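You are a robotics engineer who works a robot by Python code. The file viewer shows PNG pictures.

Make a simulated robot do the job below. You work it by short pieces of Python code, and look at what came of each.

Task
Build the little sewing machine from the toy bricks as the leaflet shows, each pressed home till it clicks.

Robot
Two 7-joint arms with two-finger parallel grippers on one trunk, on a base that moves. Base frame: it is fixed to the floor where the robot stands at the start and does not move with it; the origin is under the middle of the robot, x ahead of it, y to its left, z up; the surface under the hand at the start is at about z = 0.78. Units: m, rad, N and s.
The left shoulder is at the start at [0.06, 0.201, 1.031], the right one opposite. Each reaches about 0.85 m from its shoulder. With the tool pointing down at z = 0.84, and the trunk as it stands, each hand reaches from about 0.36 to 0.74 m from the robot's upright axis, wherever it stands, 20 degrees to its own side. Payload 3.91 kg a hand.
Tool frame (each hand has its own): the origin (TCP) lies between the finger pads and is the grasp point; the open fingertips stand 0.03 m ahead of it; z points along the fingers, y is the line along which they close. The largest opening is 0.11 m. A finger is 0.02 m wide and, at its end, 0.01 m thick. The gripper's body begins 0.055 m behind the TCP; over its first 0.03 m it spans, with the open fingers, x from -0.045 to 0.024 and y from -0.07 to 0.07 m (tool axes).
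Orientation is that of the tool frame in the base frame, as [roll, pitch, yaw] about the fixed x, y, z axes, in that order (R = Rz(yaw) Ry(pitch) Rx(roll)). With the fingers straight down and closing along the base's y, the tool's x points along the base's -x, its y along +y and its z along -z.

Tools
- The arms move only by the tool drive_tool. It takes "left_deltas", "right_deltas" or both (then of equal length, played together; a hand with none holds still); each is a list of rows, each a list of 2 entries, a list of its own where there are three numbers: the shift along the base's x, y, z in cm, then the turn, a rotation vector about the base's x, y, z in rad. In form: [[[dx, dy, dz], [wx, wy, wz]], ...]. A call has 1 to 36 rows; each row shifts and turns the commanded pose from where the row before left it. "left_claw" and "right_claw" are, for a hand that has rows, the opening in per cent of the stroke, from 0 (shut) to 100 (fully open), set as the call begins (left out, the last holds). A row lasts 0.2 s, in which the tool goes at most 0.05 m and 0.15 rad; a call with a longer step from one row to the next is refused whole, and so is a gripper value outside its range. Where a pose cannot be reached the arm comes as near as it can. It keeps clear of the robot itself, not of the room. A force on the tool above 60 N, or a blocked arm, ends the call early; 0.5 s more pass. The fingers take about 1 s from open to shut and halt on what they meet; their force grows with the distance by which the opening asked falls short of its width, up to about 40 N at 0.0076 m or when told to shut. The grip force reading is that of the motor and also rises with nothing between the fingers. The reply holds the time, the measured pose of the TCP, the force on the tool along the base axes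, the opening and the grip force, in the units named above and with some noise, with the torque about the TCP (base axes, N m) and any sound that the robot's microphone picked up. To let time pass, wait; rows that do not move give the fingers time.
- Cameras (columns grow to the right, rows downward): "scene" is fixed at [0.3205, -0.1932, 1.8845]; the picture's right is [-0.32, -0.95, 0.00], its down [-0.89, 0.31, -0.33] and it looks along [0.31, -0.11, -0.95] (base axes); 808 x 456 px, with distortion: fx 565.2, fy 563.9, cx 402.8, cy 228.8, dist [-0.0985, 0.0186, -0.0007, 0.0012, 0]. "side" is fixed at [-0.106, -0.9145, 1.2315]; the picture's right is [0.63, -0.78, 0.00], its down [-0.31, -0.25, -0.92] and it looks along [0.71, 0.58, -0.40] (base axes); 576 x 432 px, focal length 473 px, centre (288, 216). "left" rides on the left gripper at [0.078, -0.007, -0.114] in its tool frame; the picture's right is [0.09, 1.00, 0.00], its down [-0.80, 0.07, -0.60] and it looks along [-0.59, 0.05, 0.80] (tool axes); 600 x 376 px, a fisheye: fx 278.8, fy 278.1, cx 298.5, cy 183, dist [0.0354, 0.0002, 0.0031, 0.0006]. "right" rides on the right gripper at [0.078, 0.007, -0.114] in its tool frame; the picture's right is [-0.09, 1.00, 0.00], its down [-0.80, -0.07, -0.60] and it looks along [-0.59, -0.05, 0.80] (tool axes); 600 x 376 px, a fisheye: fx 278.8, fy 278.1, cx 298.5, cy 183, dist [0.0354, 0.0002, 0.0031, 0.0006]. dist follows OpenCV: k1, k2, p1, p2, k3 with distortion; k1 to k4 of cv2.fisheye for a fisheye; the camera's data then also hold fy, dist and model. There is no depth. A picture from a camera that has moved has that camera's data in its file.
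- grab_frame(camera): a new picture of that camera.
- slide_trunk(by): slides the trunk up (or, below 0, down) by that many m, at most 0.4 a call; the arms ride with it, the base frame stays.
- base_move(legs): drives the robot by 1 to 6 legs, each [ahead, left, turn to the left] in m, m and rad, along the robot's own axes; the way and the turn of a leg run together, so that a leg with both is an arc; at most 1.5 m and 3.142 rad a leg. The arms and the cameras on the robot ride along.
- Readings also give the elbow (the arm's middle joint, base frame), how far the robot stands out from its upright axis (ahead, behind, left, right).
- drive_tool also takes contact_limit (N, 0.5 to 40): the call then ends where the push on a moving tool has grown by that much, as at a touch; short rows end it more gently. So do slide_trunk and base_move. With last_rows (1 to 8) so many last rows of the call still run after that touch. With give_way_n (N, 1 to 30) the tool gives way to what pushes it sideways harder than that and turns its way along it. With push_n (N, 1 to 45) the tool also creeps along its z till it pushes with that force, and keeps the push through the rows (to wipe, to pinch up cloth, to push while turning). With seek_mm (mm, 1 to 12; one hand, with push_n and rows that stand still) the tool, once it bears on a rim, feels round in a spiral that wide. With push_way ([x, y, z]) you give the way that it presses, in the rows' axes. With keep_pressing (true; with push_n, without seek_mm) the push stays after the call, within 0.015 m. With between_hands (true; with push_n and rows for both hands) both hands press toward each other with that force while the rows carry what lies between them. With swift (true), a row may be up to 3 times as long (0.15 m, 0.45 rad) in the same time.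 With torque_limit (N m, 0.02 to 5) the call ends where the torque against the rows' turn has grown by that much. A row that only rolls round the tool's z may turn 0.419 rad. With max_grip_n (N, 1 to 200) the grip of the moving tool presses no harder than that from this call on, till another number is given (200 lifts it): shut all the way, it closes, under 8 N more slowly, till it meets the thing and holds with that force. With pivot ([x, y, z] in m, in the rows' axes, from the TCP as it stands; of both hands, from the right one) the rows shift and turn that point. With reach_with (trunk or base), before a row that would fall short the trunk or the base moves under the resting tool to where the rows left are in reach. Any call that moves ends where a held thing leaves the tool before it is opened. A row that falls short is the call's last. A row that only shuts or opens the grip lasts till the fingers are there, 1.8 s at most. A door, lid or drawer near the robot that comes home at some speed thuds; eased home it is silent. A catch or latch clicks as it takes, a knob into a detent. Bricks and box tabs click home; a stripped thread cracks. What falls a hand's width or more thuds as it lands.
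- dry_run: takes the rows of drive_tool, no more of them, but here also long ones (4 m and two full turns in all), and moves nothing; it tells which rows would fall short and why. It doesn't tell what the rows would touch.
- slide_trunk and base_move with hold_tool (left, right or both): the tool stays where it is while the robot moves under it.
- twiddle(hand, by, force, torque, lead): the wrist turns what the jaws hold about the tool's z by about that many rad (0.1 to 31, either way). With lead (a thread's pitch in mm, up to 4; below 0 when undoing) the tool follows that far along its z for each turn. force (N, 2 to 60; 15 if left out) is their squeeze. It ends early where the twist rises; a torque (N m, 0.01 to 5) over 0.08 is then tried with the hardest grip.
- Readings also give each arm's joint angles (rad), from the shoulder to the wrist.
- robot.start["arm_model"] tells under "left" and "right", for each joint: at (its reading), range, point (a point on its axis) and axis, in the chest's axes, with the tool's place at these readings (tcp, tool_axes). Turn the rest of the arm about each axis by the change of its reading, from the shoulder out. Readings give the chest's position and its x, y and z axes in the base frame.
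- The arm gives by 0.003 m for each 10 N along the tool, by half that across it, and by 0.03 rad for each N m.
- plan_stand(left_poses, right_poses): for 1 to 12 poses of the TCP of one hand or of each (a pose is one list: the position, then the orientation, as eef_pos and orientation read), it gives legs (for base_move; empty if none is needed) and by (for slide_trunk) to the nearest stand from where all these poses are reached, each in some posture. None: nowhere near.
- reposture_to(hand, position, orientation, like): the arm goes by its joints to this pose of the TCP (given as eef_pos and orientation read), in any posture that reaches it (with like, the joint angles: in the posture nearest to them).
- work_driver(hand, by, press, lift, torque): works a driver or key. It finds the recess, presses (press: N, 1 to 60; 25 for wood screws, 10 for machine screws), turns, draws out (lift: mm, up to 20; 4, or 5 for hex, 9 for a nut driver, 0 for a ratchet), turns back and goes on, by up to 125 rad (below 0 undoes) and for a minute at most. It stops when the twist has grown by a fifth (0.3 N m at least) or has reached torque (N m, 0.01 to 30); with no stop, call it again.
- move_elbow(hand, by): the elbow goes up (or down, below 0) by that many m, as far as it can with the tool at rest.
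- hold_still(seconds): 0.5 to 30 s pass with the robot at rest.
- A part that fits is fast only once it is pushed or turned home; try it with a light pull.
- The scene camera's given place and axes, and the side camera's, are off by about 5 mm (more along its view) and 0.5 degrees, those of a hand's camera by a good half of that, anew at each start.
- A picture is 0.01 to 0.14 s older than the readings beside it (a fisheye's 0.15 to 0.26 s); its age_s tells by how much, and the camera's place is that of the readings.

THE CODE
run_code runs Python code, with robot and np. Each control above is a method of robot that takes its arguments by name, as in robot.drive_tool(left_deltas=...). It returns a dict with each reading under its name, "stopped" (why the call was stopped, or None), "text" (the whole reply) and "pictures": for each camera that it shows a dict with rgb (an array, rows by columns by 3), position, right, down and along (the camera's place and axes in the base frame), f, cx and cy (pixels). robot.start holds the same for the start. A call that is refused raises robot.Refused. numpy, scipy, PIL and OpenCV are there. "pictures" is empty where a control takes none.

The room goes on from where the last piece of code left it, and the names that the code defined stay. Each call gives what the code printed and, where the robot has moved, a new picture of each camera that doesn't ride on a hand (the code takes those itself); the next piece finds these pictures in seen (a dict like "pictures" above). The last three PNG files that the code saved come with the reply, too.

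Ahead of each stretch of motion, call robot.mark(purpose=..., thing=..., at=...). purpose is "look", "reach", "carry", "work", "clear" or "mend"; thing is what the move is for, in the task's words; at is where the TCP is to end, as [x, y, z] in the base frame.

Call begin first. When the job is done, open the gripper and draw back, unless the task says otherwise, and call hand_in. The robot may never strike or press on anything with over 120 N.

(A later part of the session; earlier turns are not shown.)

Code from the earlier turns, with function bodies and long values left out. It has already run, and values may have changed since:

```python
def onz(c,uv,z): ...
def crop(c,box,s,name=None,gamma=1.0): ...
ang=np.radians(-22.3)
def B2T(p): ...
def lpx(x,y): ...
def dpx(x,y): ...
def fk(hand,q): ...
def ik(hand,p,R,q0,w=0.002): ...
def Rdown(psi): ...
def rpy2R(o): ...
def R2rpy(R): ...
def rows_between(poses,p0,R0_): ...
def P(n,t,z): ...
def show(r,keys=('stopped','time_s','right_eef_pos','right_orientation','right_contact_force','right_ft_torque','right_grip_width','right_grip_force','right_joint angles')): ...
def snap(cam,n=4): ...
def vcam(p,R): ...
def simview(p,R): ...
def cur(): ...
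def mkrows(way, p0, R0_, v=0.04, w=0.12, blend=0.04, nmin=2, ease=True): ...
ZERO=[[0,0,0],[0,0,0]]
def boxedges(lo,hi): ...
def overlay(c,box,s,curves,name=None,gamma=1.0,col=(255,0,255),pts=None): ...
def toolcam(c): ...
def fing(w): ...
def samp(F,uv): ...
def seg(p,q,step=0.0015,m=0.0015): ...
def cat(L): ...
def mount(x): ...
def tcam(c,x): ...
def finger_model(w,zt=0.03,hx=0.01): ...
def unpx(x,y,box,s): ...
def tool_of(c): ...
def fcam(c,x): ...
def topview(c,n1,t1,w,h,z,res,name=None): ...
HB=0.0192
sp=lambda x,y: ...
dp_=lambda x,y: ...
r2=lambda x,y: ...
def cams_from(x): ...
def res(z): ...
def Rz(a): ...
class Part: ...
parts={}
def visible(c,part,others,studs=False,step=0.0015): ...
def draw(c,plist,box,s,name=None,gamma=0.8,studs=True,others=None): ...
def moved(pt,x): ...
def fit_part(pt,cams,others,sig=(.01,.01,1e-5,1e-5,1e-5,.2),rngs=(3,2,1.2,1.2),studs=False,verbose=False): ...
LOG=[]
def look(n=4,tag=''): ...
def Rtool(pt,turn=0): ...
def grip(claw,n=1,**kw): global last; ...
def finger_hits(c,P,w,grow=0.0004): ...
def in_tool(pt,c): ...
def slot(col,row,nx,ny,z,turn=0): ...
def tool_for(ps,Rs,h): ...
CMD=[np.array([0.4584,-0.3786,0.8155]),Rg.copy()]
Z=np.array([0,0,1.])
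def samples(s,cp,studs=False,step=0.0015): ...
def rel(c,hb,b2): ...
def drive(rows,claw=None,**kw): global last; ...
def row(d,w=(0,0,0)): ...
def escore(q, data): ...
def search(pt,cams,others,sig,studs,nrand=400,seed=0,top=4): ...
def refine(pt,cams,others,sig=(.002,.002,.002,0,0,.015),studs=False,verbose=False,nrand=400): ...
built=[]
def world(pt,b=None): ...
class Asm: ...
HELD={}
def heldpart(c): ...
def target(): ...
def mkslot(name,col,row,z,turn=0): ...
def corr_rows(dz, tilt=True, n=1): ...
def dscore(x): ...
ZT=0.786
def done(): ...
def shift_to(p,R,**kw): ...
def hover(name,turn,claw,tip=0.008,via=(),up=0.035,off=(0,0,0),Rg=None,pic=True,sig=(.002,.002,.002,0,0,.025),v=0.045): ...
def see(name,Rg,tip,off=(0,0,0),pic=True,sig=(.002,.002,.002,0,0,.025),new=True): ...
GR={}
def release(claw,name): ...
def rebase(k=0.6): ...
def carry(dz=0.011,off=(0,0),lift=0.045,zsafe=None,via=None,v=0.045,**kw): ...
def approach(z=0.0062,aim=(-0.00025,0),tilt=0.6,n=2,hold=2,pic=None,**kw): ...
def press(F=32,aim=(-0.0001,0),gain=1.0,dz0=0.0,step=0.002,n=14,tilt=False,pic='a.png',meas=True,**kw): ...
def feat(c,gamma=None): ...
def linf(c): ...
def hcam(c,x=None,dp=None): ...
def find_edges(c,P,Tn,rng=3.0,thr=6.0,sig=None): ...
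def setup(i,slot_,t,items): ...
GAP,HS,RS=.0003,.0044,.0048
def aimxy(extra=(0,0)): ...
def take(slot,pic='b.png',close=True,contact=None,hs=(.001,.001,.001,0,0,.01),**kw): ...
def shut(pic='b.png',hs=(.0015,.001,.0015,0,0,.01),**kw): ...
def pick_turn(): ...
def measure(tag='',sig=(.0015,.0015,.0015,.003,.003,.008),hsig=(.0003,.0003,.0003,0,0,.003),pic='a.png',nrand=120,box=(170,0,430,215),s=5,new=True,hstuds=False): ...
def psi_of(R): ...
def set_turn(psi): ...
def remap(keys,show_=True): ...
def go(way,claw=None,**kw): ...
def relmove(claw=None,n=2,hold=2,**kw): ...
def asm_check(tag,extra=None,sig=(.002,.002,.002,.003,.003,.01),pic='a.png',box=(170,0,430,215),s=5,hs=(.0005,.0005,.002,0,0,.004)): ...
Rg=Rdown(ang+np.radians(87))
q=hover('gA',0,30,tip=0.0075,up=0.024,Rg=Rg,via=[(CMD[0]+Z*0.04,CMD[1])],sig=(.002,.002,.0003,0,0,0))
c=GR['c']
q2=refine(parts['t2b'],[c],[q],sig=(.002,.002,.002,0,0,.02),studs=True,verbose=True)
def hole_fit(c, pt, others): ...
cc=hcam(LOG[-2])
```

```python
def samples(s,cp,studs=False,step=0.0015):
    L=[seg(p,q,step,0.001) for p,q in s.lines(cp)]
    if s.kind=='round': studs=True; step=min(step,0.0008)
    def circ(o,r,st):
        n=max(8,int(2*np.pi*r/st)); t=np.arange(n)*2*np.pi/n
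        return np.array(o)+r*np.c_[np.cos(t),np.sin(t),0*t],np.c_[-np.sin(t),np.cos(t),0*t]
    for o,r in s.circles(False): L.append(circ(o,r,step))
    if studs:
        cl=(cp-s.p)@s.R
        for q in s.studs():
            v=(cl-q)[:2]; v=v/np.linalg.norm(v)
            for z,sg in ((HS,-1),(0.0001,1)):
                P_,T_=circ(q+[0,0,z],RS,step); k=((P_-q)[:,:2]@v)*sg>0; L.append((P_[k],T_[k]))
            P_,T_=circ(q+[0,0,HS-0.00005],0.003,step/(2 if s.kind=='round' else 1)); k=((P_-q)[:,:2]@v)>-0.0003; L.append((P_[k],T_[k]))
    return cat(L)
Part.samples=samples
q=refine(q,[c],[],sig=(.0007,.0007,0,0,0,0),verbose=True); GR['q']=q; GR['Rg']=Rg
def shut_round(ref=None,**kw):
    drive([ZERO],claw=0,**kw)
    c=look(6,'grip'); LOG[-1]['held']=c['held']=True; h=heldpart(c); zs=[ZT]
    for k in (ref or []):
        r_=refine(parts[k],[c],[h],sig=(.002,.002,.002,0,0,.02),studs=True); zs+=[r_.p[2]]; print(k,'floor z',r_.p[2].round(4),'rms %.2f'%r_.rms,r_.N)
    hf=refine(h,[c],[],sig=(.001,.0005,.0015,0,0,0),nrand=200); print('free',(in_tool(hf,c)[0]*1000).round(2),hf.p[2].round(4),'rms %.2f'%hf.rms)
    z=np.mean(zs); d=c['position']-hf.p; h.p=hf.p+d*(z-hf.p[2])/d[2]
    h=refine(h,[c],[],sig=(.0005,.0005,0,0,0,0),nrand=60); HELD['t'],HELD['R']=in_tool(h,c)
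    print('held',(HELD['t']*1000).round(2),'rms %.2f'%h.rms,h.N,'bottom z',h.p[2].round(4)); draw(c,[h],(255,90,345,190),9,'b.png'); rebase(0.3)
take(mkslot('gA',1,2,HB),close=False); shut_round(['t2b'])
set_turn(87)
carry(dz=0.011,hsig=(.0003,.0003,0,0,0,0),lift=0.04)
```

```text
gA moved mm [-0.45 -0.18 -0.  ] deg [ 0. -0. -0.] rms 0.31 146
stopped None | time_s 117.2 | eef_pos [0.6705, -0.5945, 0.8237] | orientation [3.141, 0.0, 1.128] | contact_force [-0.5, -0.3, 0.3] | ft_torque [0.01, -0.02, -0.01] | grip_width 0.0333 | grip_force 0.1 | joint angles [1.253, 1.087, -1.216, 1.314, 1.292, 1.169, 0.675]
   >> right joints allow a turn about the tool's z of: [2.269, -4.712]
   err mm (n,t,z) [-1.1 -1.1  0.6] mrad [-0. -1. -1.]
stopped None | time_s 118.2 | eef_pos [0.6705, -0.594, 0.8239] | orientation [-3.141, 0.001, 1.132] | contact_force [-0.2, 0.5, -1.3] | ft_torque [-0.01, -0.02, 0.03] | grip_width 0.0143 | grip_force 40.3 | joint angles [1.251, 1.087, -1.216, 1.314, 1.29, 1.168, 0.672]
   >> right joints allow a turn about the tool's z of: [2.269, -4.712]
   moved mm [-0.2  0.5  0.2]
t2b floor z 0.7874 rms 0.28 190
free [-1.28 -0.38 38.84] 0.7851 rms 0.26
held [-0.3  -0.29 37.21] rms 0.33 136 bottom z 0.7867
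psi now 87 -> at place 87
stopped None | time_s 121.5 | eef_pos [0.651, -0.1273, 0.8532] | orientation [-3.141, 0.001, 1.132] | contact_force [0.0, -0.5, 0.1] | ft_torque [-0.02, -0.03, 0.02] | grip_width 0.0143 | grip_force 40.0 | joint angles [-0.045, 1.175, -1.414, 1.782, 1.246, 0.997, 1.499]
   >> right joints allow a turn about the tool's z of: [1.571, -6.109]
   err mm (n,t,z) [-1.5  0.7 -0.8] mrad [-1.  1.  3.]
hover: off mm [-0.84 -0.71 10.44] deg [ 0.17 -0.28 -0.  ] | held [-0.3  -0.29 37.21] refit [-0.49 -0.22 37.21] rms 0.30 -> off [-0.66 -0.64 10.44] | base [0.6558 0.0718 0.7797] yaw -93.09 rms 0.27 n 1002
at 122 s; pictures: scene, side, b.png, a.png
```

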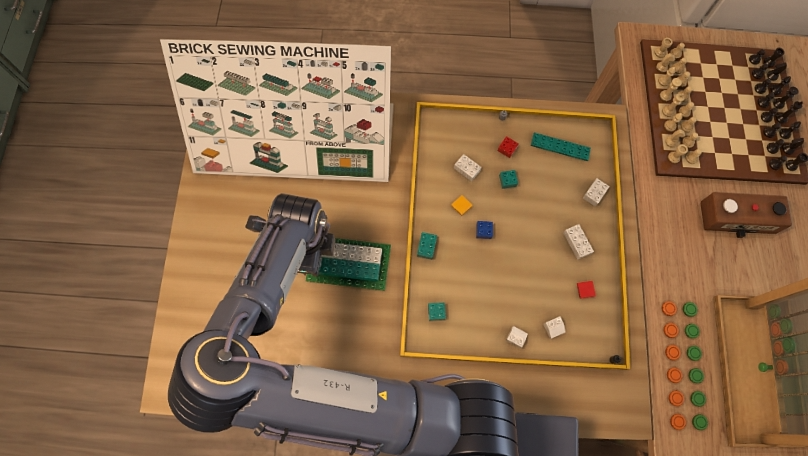

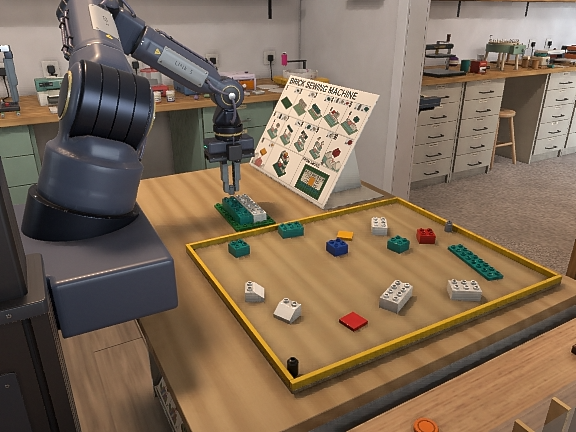

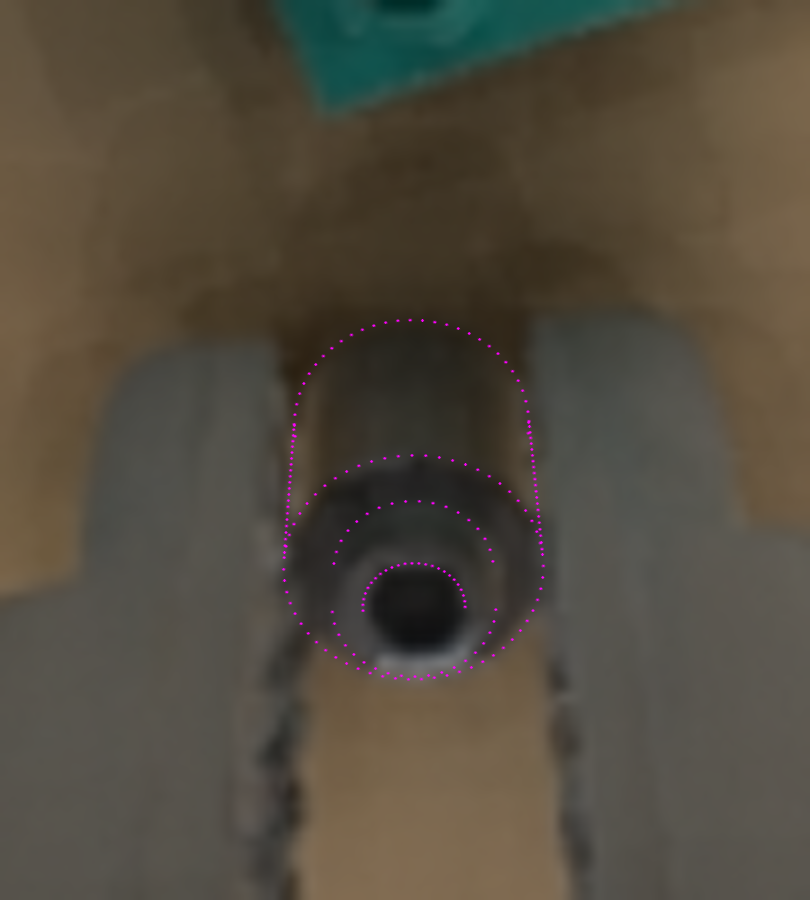

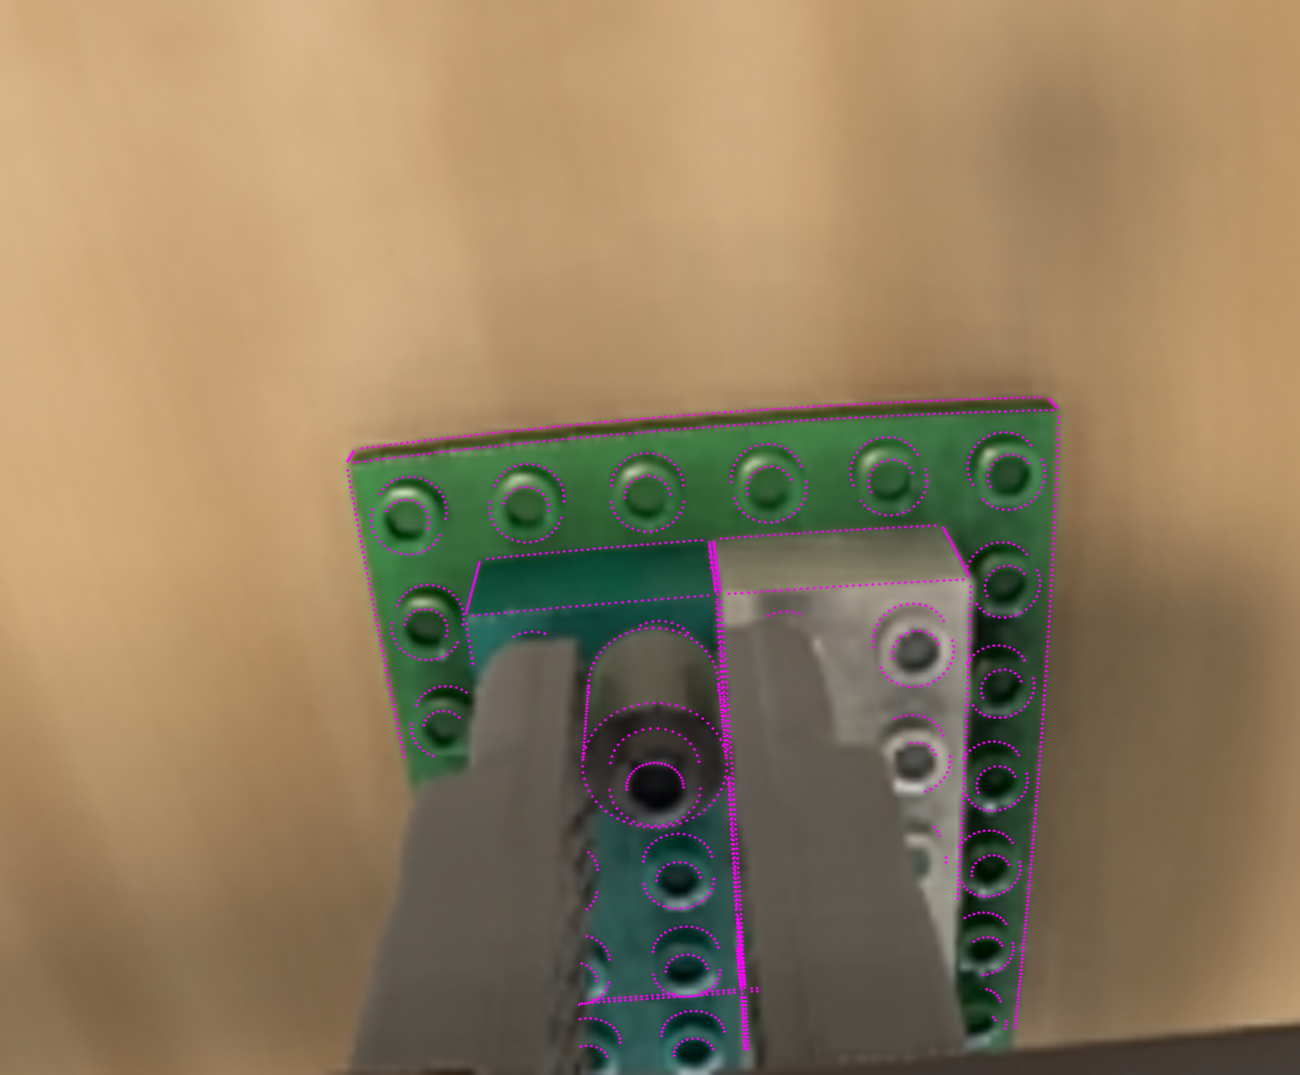

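```python
RR=0.0077
HELD['t']=np.array([-0.0006,-0.00012,0.0375])
measure('again',new=False,pic=None,hsig=(.0003,.0003,0,0,0,0),sig=(.0003,.0003,.0003,.001,.001,.002),nrand=10)
approach(z=0.0063,aim=(0,0),hsig=(.0003,.0003,0,0,0,0))
```

```text
again: off mm [-0.55 -0.54 10.15] deg [ 0.17 -0.28 -0.  ] | held [-0.6  -0.12 37.5 ] refit [-0.6  -0.24 37.5 ] rms 0.27 -> off [-0.55 -0.66 10.15] | base [0.6558 0.0718 0.7797] yaw -93.09 rms 0.28 n 998
stopped None | time_s 122.4 | eef_pos [0.6508, -0.1299, 0.8495] | orientation [-3.141, 0.001, 1.132] | contact_force [-0.2, -0.4, 0.3] | ft_torque [0.03, 0.01, -0.01] | grip_width 0.0143 | grip_force 40.5 | joint angles [-0.033, 1.18, -1.401, 1.782, 1.255, 0.988, 1.491]
   >> right joints allow a turn about the tool's z of: [1.571, -6.109]
   moved mm [ 0.8 -2.5 -3.7]
near: off mm [1.47 0.26 5.02] deg [ 0.24 -0.38  0.  ] | held [-0.6  -0.12 37.5 ] refit [-0.61 -0.24 37.5 ] rms 0.30 -> off [1.49 0.14 5.02] | base [0.6558 0.0714 0.781 ] yaw -93.14 rms 0.28 n 966
at 122 s; pictures: scene, side
```

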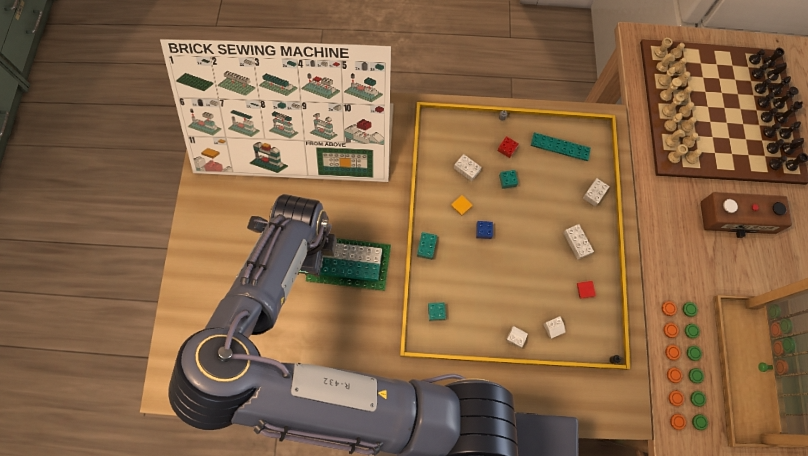

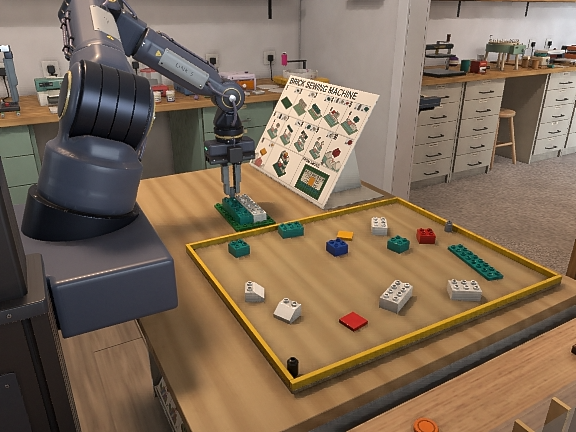

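```python
approach(z=0.0053,aim=(0,0),tilt=0,hsig=None)
```

```text
stopped None | time_s 123.3 | eef_pos [0.6516, -0.1276, 0.849] | orientation [-3.141, 0.001, 1.132] | contact_force [1.0, -1.0, 0.0] | ft_torque [0.01, 0.02, 0.0] | grip_width 0.0143 | grip_force 39.3 | joint angles [-0.037, 1.182, -1.401, 1.778, 1.253, 0.99, 1.497]
   >> right joints allow a turn about the tool's z of: [1.571, -6.109]
   moved mm [-0.1  2.4 -0.5]
near: off mm [-0.71 -0.38  5.29] deg [ 0.05 -0.32  0.  ] | held [-0.6  -0.12 37.5 ]  | base [0.6564 0.0716 0.7803] yaw -93.05 rms 0.28 n 981
at 123 s; pictures: scene, side
```

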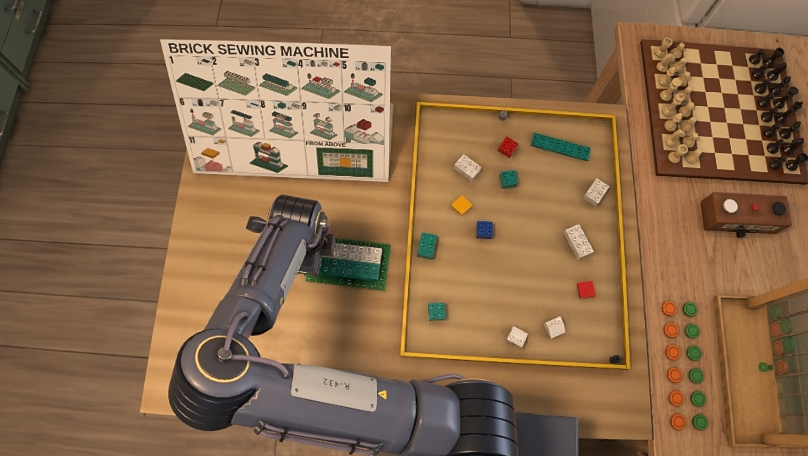

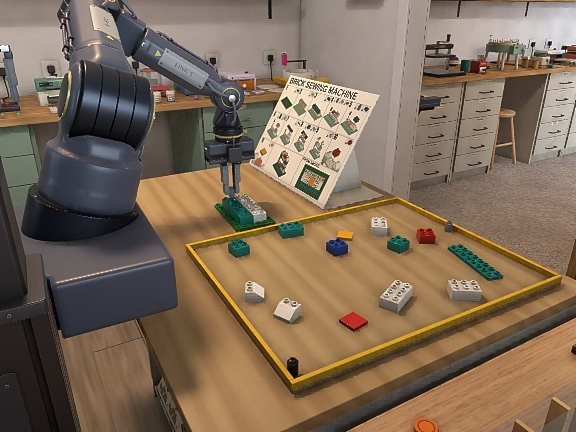

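```python
press(F=14,aim=(0,0),gain=0.5,step=0.0015,n=12)
```

```text
stopped stopped in row 8 (right hand): the force on the tool changed by as much as was asked; the commanded pose now lies on the row's line, as far along as the tool got | time_s 125.5 | eef_pos [0.652, -0.1284, 0.8474] | orientation [-3.141, 0.001, 1.132] | contact_force [-0.1, -0.1, 0.4] | ft_torque [0.02, 0.0, -0.03] | grip_width 0.0143 | grip_force 40.3 | joint angles [-0.031, 1.178, -1.395, 1.778, 1.253, 0.983, 1.496]
   >> right joints allow a turn about the tool's z of: [1.571, -6.109]
   >> stopped in row 8 (right hand): the force on the tool changed by as much as was asked; the commanded pose now lies on the row's line, as far along as the tool got
   moved mm [ 0.7 -0.6 -1.6]
pressed: off mm [-0.4   0.56  3.45] deg [ 0.15 -0.35  0.  ] | held [-0.6  -0.12 37.5 ] refit [-0.49 -0.18 37.14] rms 0.25 -> off [-0.51  0.5   3.8 ] | base [0.656  0.0714 0.7805] yaw -93.15 rms 0.27 n 942
at 125 s; pictures: scene, side, a.png
```

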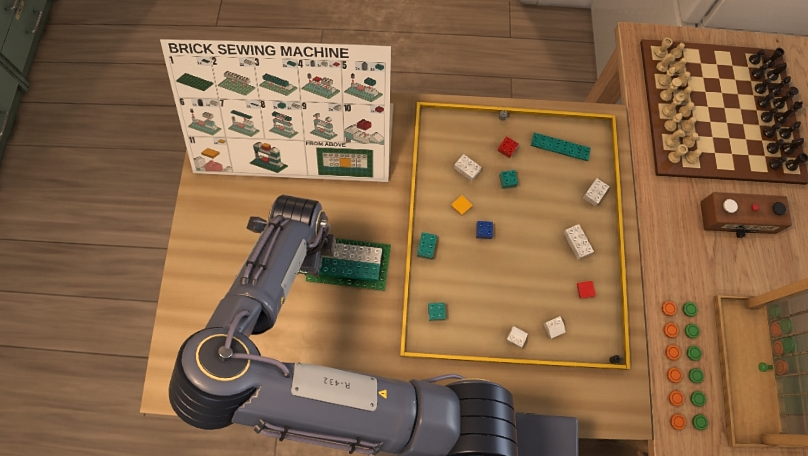

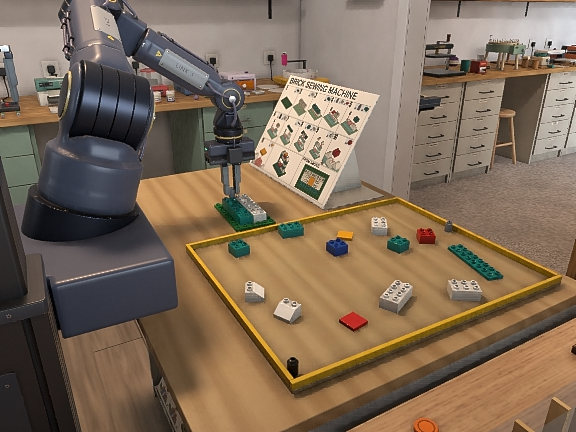

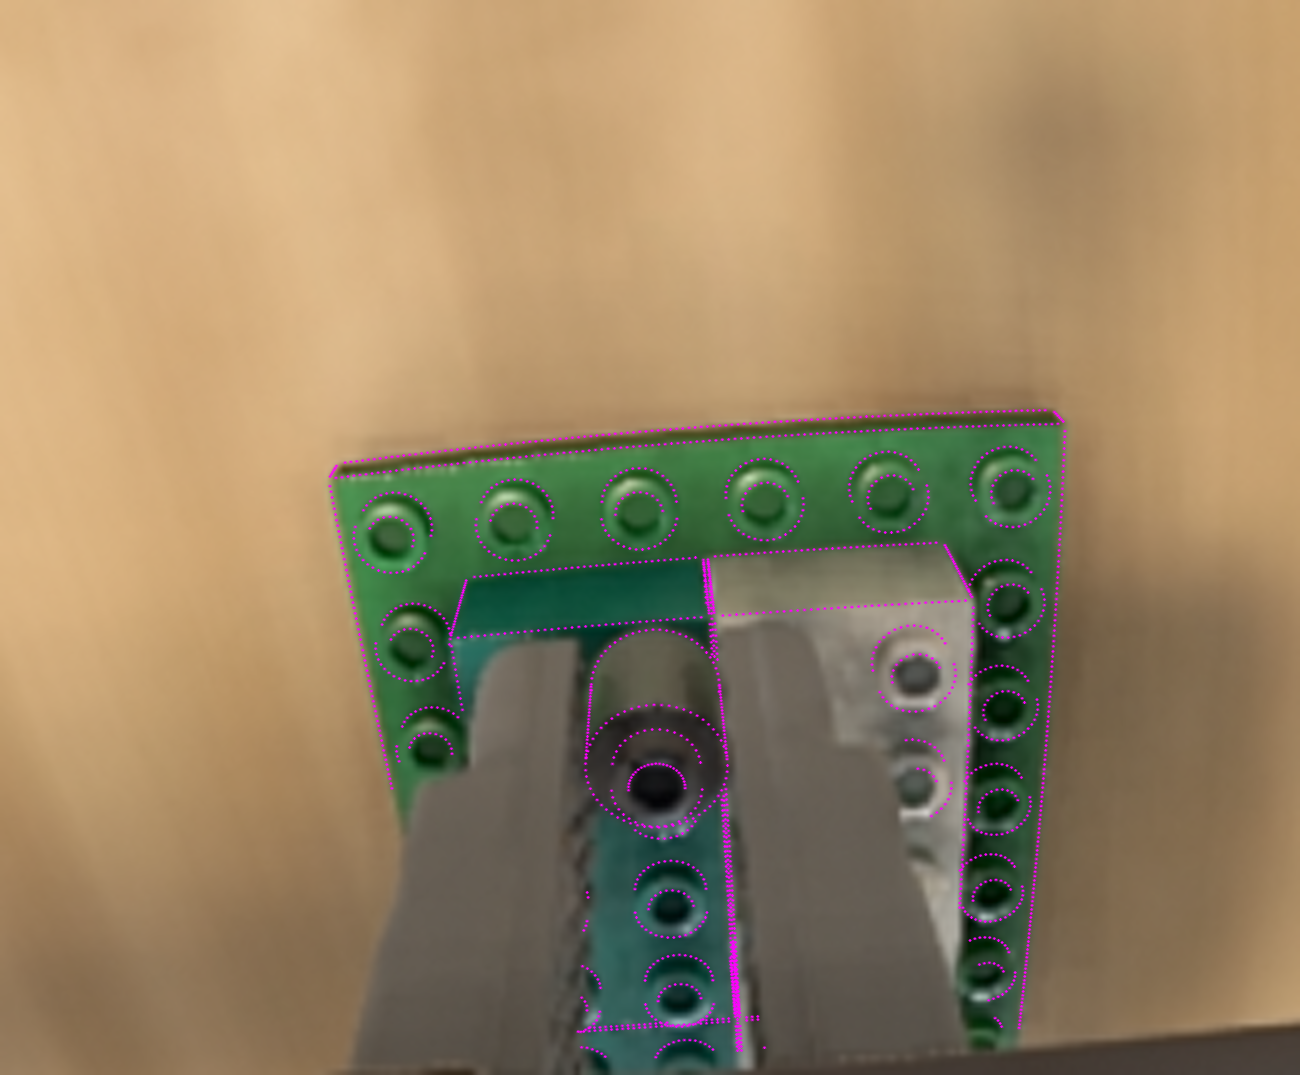

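```python
HELD['t']=np.array([-0.00008,-0.00015,0.0365])
measure('again',new=False,pic=None,hsig=(.0003,.0003,0,0,0,0),sig=(.0003,.0003,.0003,.001,.001,.002),nrand=10)
robot.mark(purpose='mend',thing='grey round brick',at=(cur()[0]-parts['base'].R@HELD['e']).tolist())
r=drive([row([0,0,0.0015])]+corr_rows(0.0005,tilt=False)+[ZERO]+[row([0,0,-0.001])]*3+[row([0,0,-0.0015])]*10,contact_limit=16)
measure('pressed',sig=(.001,.001,.0015,.003,.003,.005),hsig=(.0003,.0003,0,0,0,0))
```

```text
again: off mm [-0.93  0.52  4.44] deg [ 0.16 -0.35 -0.  ] | held [-0.08 -0.15 36.5 ] refit [-0.15 -0.14 36.5 ] rms 0.27 -> off [-0.86  0.53  4.44] | base [0.656  0.0714 0.7805] yaw -93.15 rms 0.28 n 942
stopped stopped in row 11 (right hand): the force on the tool changed by as much as was asked; the commanded pose now lies on the row's line, as far along as the tool got | time_s 128.1 | eef_pos [0.6519, -0.1292, 0.8447] | orientation [-3.141, 0.001, 1.132] | contact_force [0.0, 0.2, -1.0] | ft_torque [0.01, -0.02, 0.03] | grip_width 0.0143 | grip_force 40.1 | joint angles [-0.03, 1.175, -1.388, 1.782, 1.251, 0.976, 1.492]
   >> right joints allow a turn about the tool's z of: [1.571, -6.109]
   >> stopped in row 11 (right hand): the force on the tool changed by as much as was asked; the commanded pose now lies on the row's line, as far along as the tool got
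   moved mm [ 0.2 -0.8 -2.7]
pressed: off mm [0.13 0.   3.77] deg [ 0.09 -0.37  0.  ] | held [-0.08 -0.15 36.5 ] refit [-0.17 -0.17 36.5 ] rms 0.30 -> off [ 0.22 -0.02  3.77] | base [0.657  0.0717 0.7785] yaw -92.98 rms 0.29 n 973
at 128 s; pictures: scene, side, a.png
```

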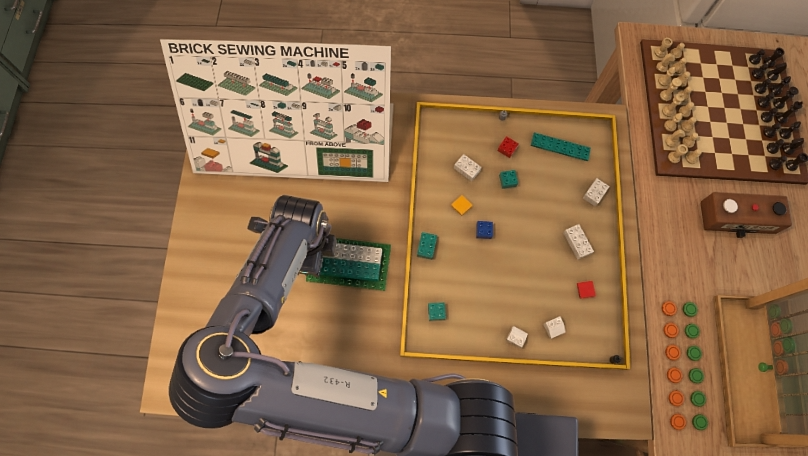

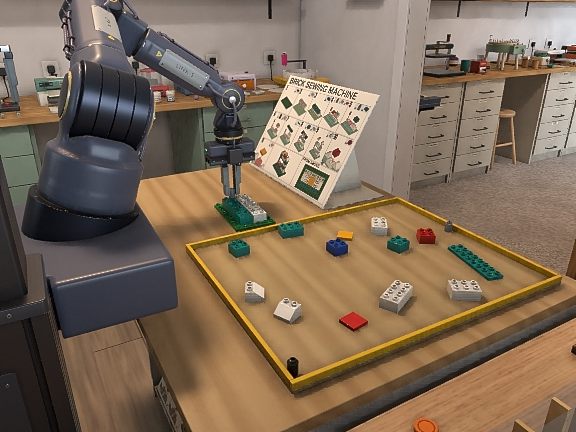

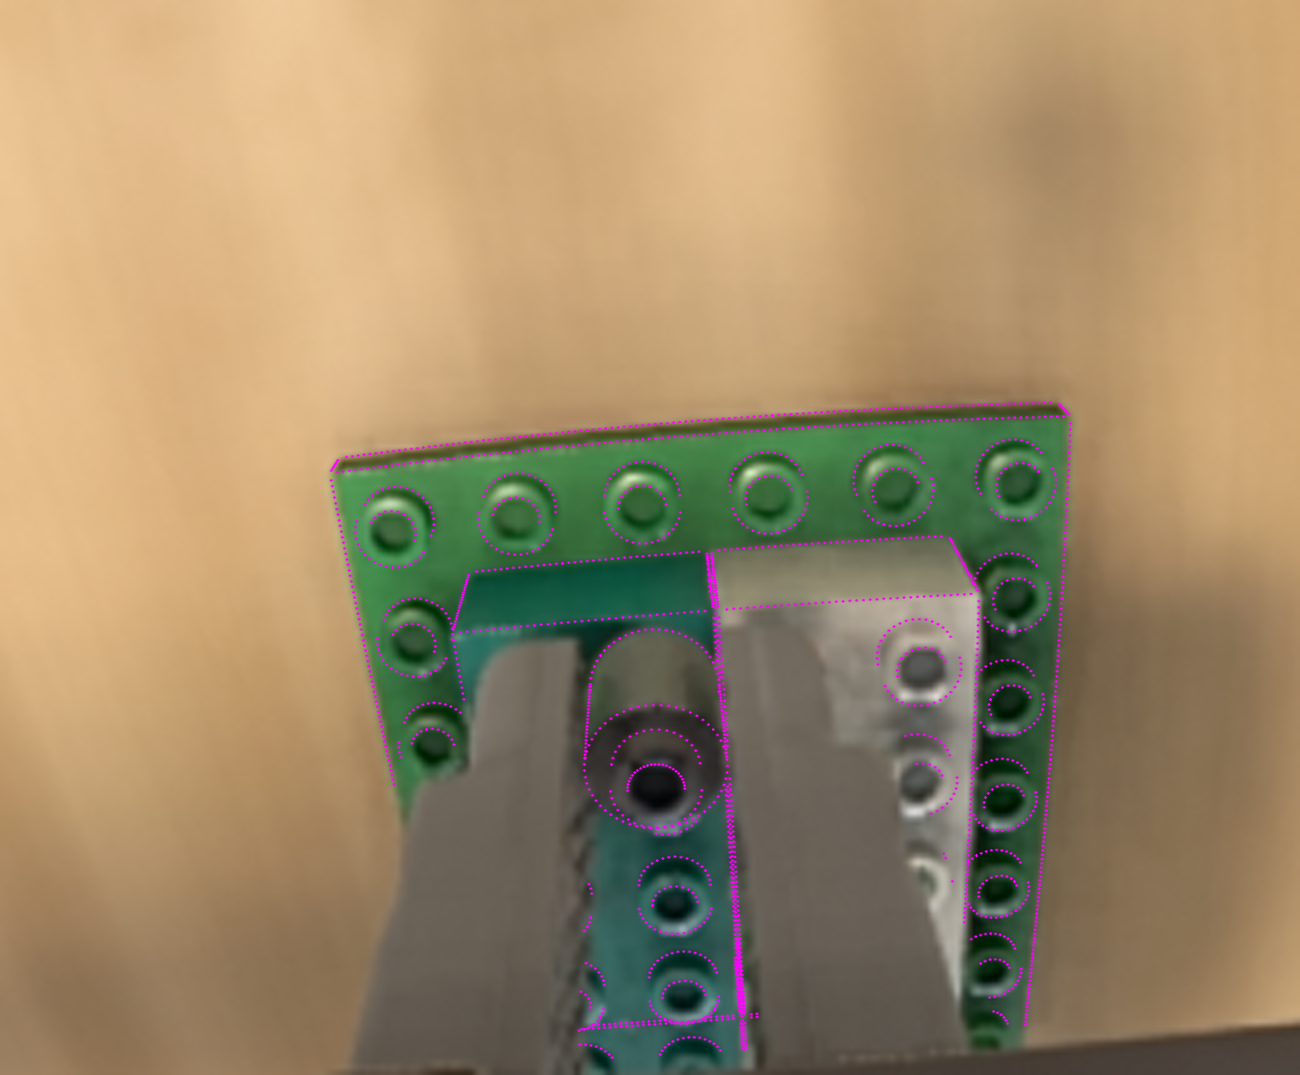

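```python
press(F=28,gain=0,hsig=None) if False else None
robot.mark(purpose='work',thing='grey round brick',at=(cur()[0]-Z*0.0038).tolist())
r=drive([row([0,0,-0.002])]*14,contact_limit=28)
measure('pressed',sig=(.001,.001,.002,.003,.003,.005),hsig=(.0003,.0003,0,0,0,0),nrand=200)
```

```text
stopped stopped in row 9 (right hand): the force on the tool changed by as much as was asked; the commanded pose now lies on the row's line, as far along as the tool got | time_s 130.4 | eef_pos [0.6518, -0.13, 0.8429] | orientation [3.138, 0.001, 1.132] | contact_force [1.0, 0.1, 3.0] | ft_torque [0.0, 0.0, 0.03] | grip_width 0.0143 | grip_force 40.1 | joint angles [-0.023, 1.173, -1.375, 1.78, 1.253, 0.962, 1.491]
   >> right joints allow a turn about the tool's z of: [1.571, -6.109]
   >> heard: click
   >> stopped in row 9 (right hand): the force on the tool changed by as much as was asked; the commanded pose now lies on the row's line, as far along as the tool got
   moved mm [ 0.2 -0.8 -1.8]
pressed: off mm [0.12 0.08 0.31] deg [ 0.14 -0.14 -0.  ] | held [-0.08 -0.15 36.5 ] refit [-0.08 -0.17 36.5 ] rms 0.40 -> off [0.12 0.06 0.31] | base [0.6571 0.0707 0.7804] yaw -93.32 rms 0.29 n 935
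at 130 s; pictures: scene, side, a.png
```

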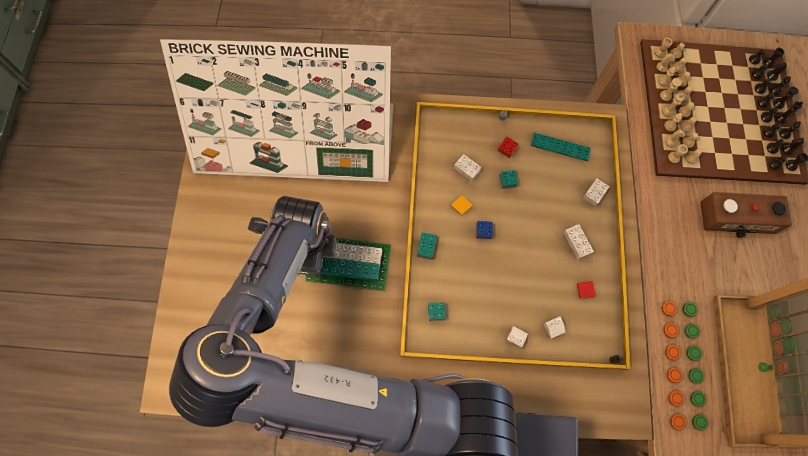

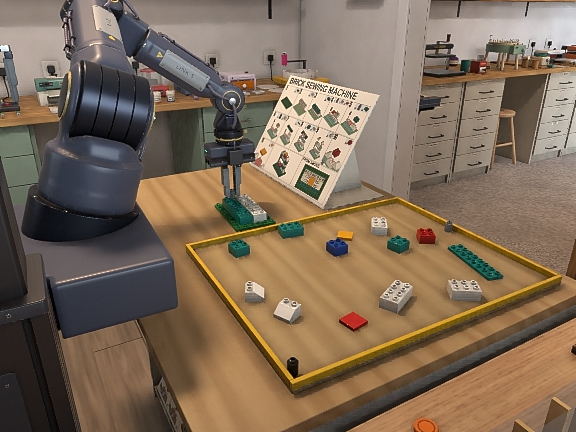

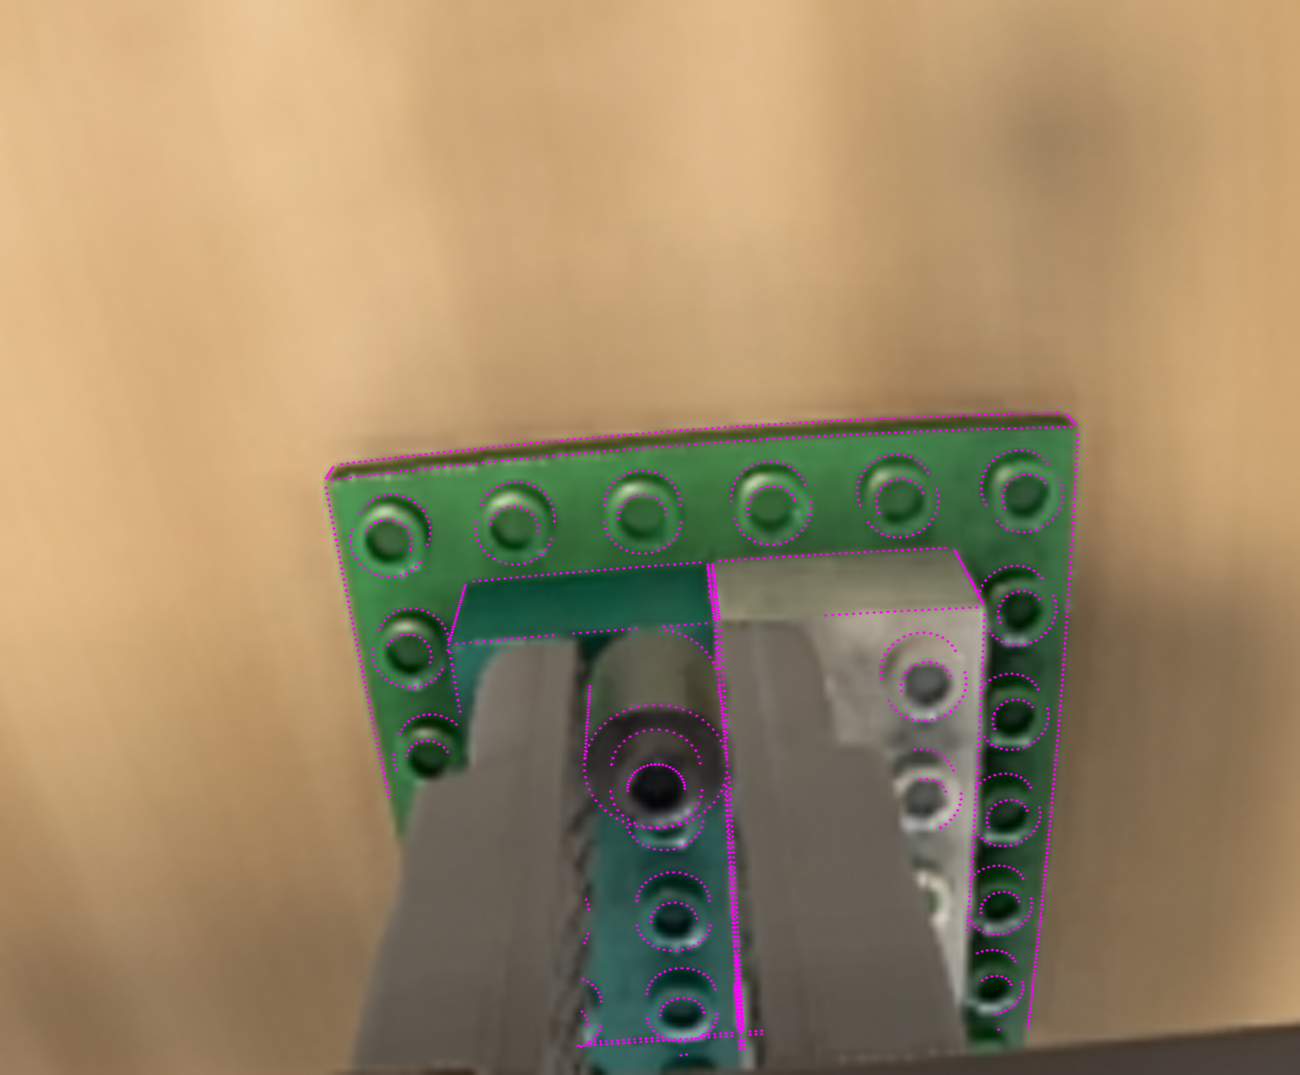

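```python
def shut(pic='b.png',hs=(.0015,.001,.0015,0,0,.01),**kw):
    drive([ZERO],claw=0,**kw)
    c=look(4,'grip'); LOG[-1]['held']=c['held']=True
    h1=refine(heldpart(c),[c],[],sig=hs,nrand=200)
    h=refine(h1,[c],[],sig=(.0005,.0005,.001,0,0,.005),nrand=40,studs=True); HELD['t'],HELD['R']=in_tool(h,c)
    print('held',(HELD['t']*1000).round(2),'rms %.2f'%h.rms,h.N,'bottom z',h.p[2].round(4),'| edges only',(in_tool(h1,c)[0]*1000).round(2))
    if pic: draw(c,[h],(190,10,410,215),4,pic)
    rebase(0.3)
release(45,'gA'); done(); rebase(0.5)
hover('w3a',0,45,via=[(CMD[0]+Z*0.04,CMD[1])],up=0.028)
```

```text
stopped None | time_s 131.2 | eef_pos [0.6511, -0.1286, 0.842] | orientation [3.139, 0.003, 1.132] | contact_force [0.2, 0.1, 0.1] | ft_torque [0.01, 0.0, 0.04] | grip_width 0.0492 | grip_force 0.0 | joint angles [-0.024, 1.175, -1.374, 1.784, 1.255, 0.958, 1.489]
   >> right joints allow a turn about the tool's z of: [1.571, -6.109]
   moved mm [-1.2  1.  -0.9]
stopped None | time_s 134.1 | eef_pos [0.7514, -0.4829, 0.8522] | orientation [-3.136, 0.002, 0.571] | contact_force [-0.8, 0.1, 0.5] | ft_torque [-0.02, 0.01, 0.01] | grip_width 0.0492 | grip_force 0.0 | joint angles [0.97, 1.089, -1.333, 1.265, 1.243, 1.229, 1.541]
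   >> right joints allow a turn about the tool's z of: [1.396, -5.585]
   err mm (n,t,z) [ 0.3 -0.7  0.2] mrad [4. 5. 0.]
w3a moved mm [ 0.45  0.49 -1.02] deg [ 0.   -0.   -0.72] rms 0.30 134
   z 0.785
at 134 s; pictures: scene, side, a.png
```

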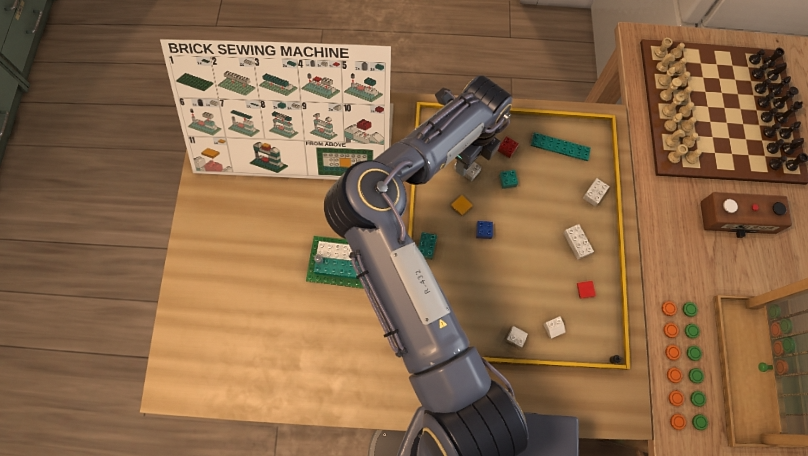

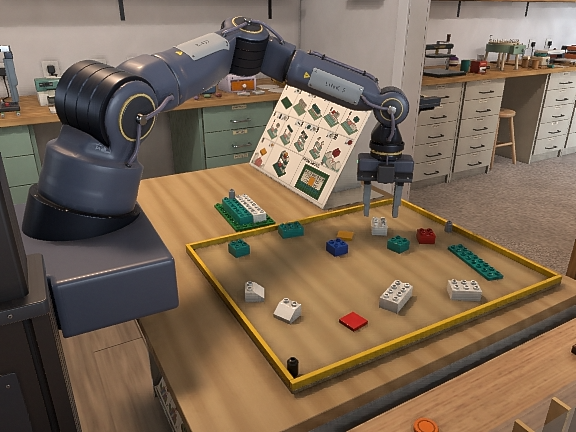

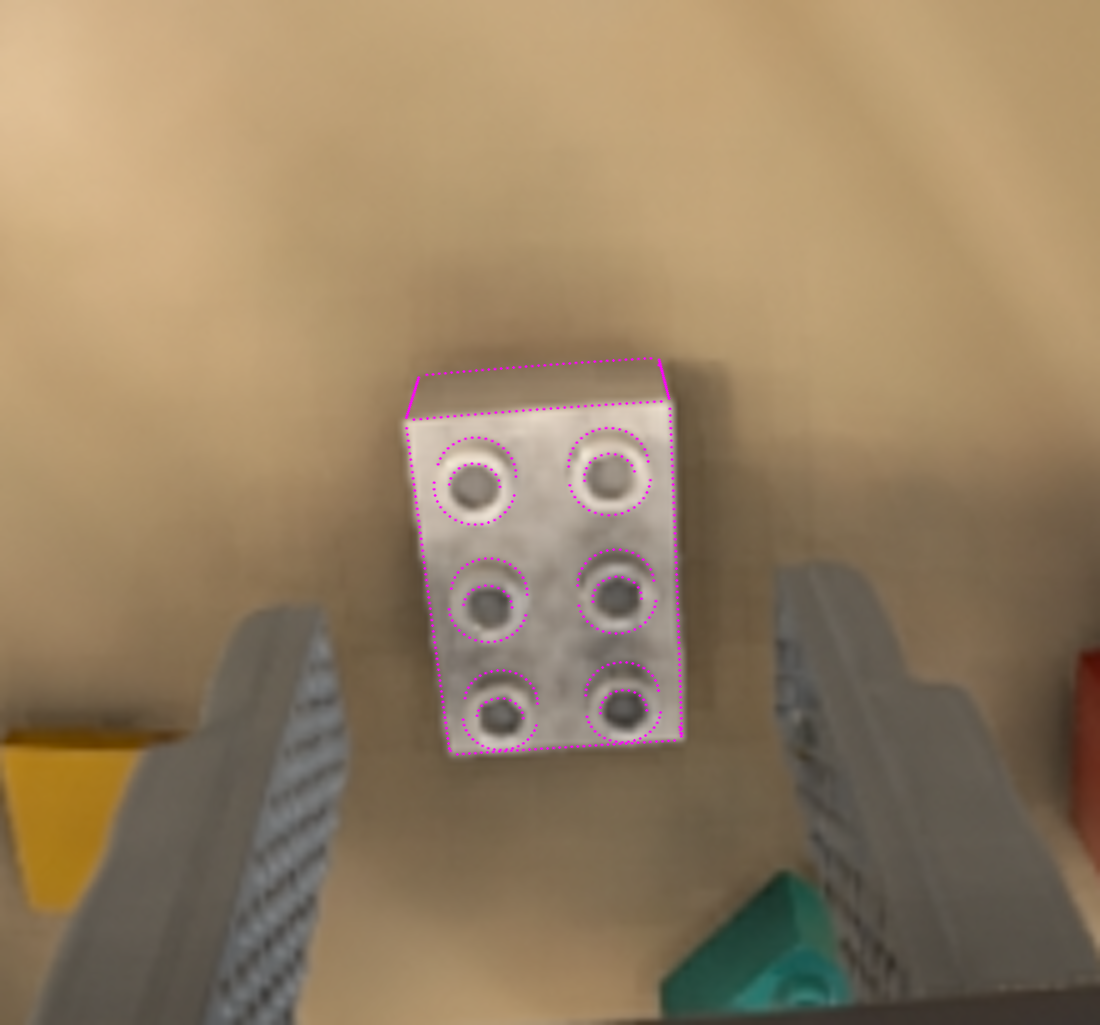

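```python
GR['q'].p[2]=0.7856
take(mkslot('w3a',6,2,HB)); set_turn(87)
carry(dz=0.013,lift=0.04,hstuds=True)
approach(z=0.0075,aim=(0,0),hstuds=True)
```

```text
stopped None | time_s 135.4 | eef_pos [0.7513, -0.4815, 0.8227] | orientation [3.138, -0.001, 0.561] | contact_force [-0.1, 0.1, -0.1] | ft_torque [-0.01, -0.03, 0.0] | grip_width 0.0492 | grip_force 0.2 | joint angles [0.984, 1.133, -1.306, 1.257, 1.279, 1.185, 1.543]
   >> right joints allow a turn about the tool's z of: [1.396, -5.585]
   err mm (n,t,z) [-0.8  0.1 -0.9] mrad [-3. -3.  3.]
stopped None | time_s 136.5 | eef_pos [0.7513, -0.481, 0.8229] | orientation [-3.139, -0.001, 0.562] | contact_force [0.4, 0.5, 0.6] | ft_torque [-0.05, 0.04, -0.03] | grip_width 0.0302 | grip_force 40.4 | joint angles [0.986, 1.131, -1.302, 1.255, 1.278, 1.19, 1.543]
   >> right joints allow a turn about the tool's z of: [1.396, -5.585]
   moved mm [-0.2  0.5  0.2]
held [-0.12 -0.08 37.54] rms 0.30 270 bottom z 0.7854 | edges only [-0.03 -0.07 37.3 ]
psi now 54 -> at place 87
stopped None | time_s 139.2 | eef_pos [0.6158, -0.2197, 0.8565] | orientation [-3.138, -0.005, 1.129] | contact_force [0.4, -0.1, -0.5] | ft_torque [-0.01, -0.01, 0.03] | grip_width 0.0302 | grip_force 40.3 | joint angles [0.07, 1.033, -1.396, 1.998, 1.29, 0.899, 1.162]
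   >> right joints allow a turn about the tool's z of: [1.745, -6.109]
   err mm (n,t,z) [-1.7 -0.5  0. ] mrad [6. 1. 3.]
hover: off mm [ 0.57 -0.34 13.65] deg [-0.14 -0.15  0.06] | held [-0.12 -0.08 37.54] refit [-0.21 -0.09 37.62] rms 0.29 -> off [ 0.66 -0.35 13.56] | base [0.6555 0.0713 0.78  ] yaw -93.23 rms 0.30 n 1098
stopped None | time_s 140.1 | eef_pos [0.6181, -0.2203, 0.8496] | orientation [3.137, -0.005, 1.127] | contact_force [-0.3, 0.2, -0.1] | ft_torque [-0.02, 0.01, 0.02] | grip_width 0.0302 | grip_force 40.3 | joint angles [0.082, 1.044, -1.379, 1.997, 1.311, 0.881, 1.15]
   >> right joints allow a turn about the tool's z of: [1.745, -6.109]
   moved mm [ 2.4  0.3 -6.9]
near: off mm [-0.65  0.58  6.79] deg [0.28 0.1  0.08] | held [-0.12 -0.08 37.54] refit [-0.19 -0.07 37.59] rms 0.30 -> off [-0.57  0.59  6.73] | base [0.6573 0.0702 0.7798] yaw -93.37 rms 0.30 n 1097
at 140 s; pictures: scene, side, b.png, a.png
```

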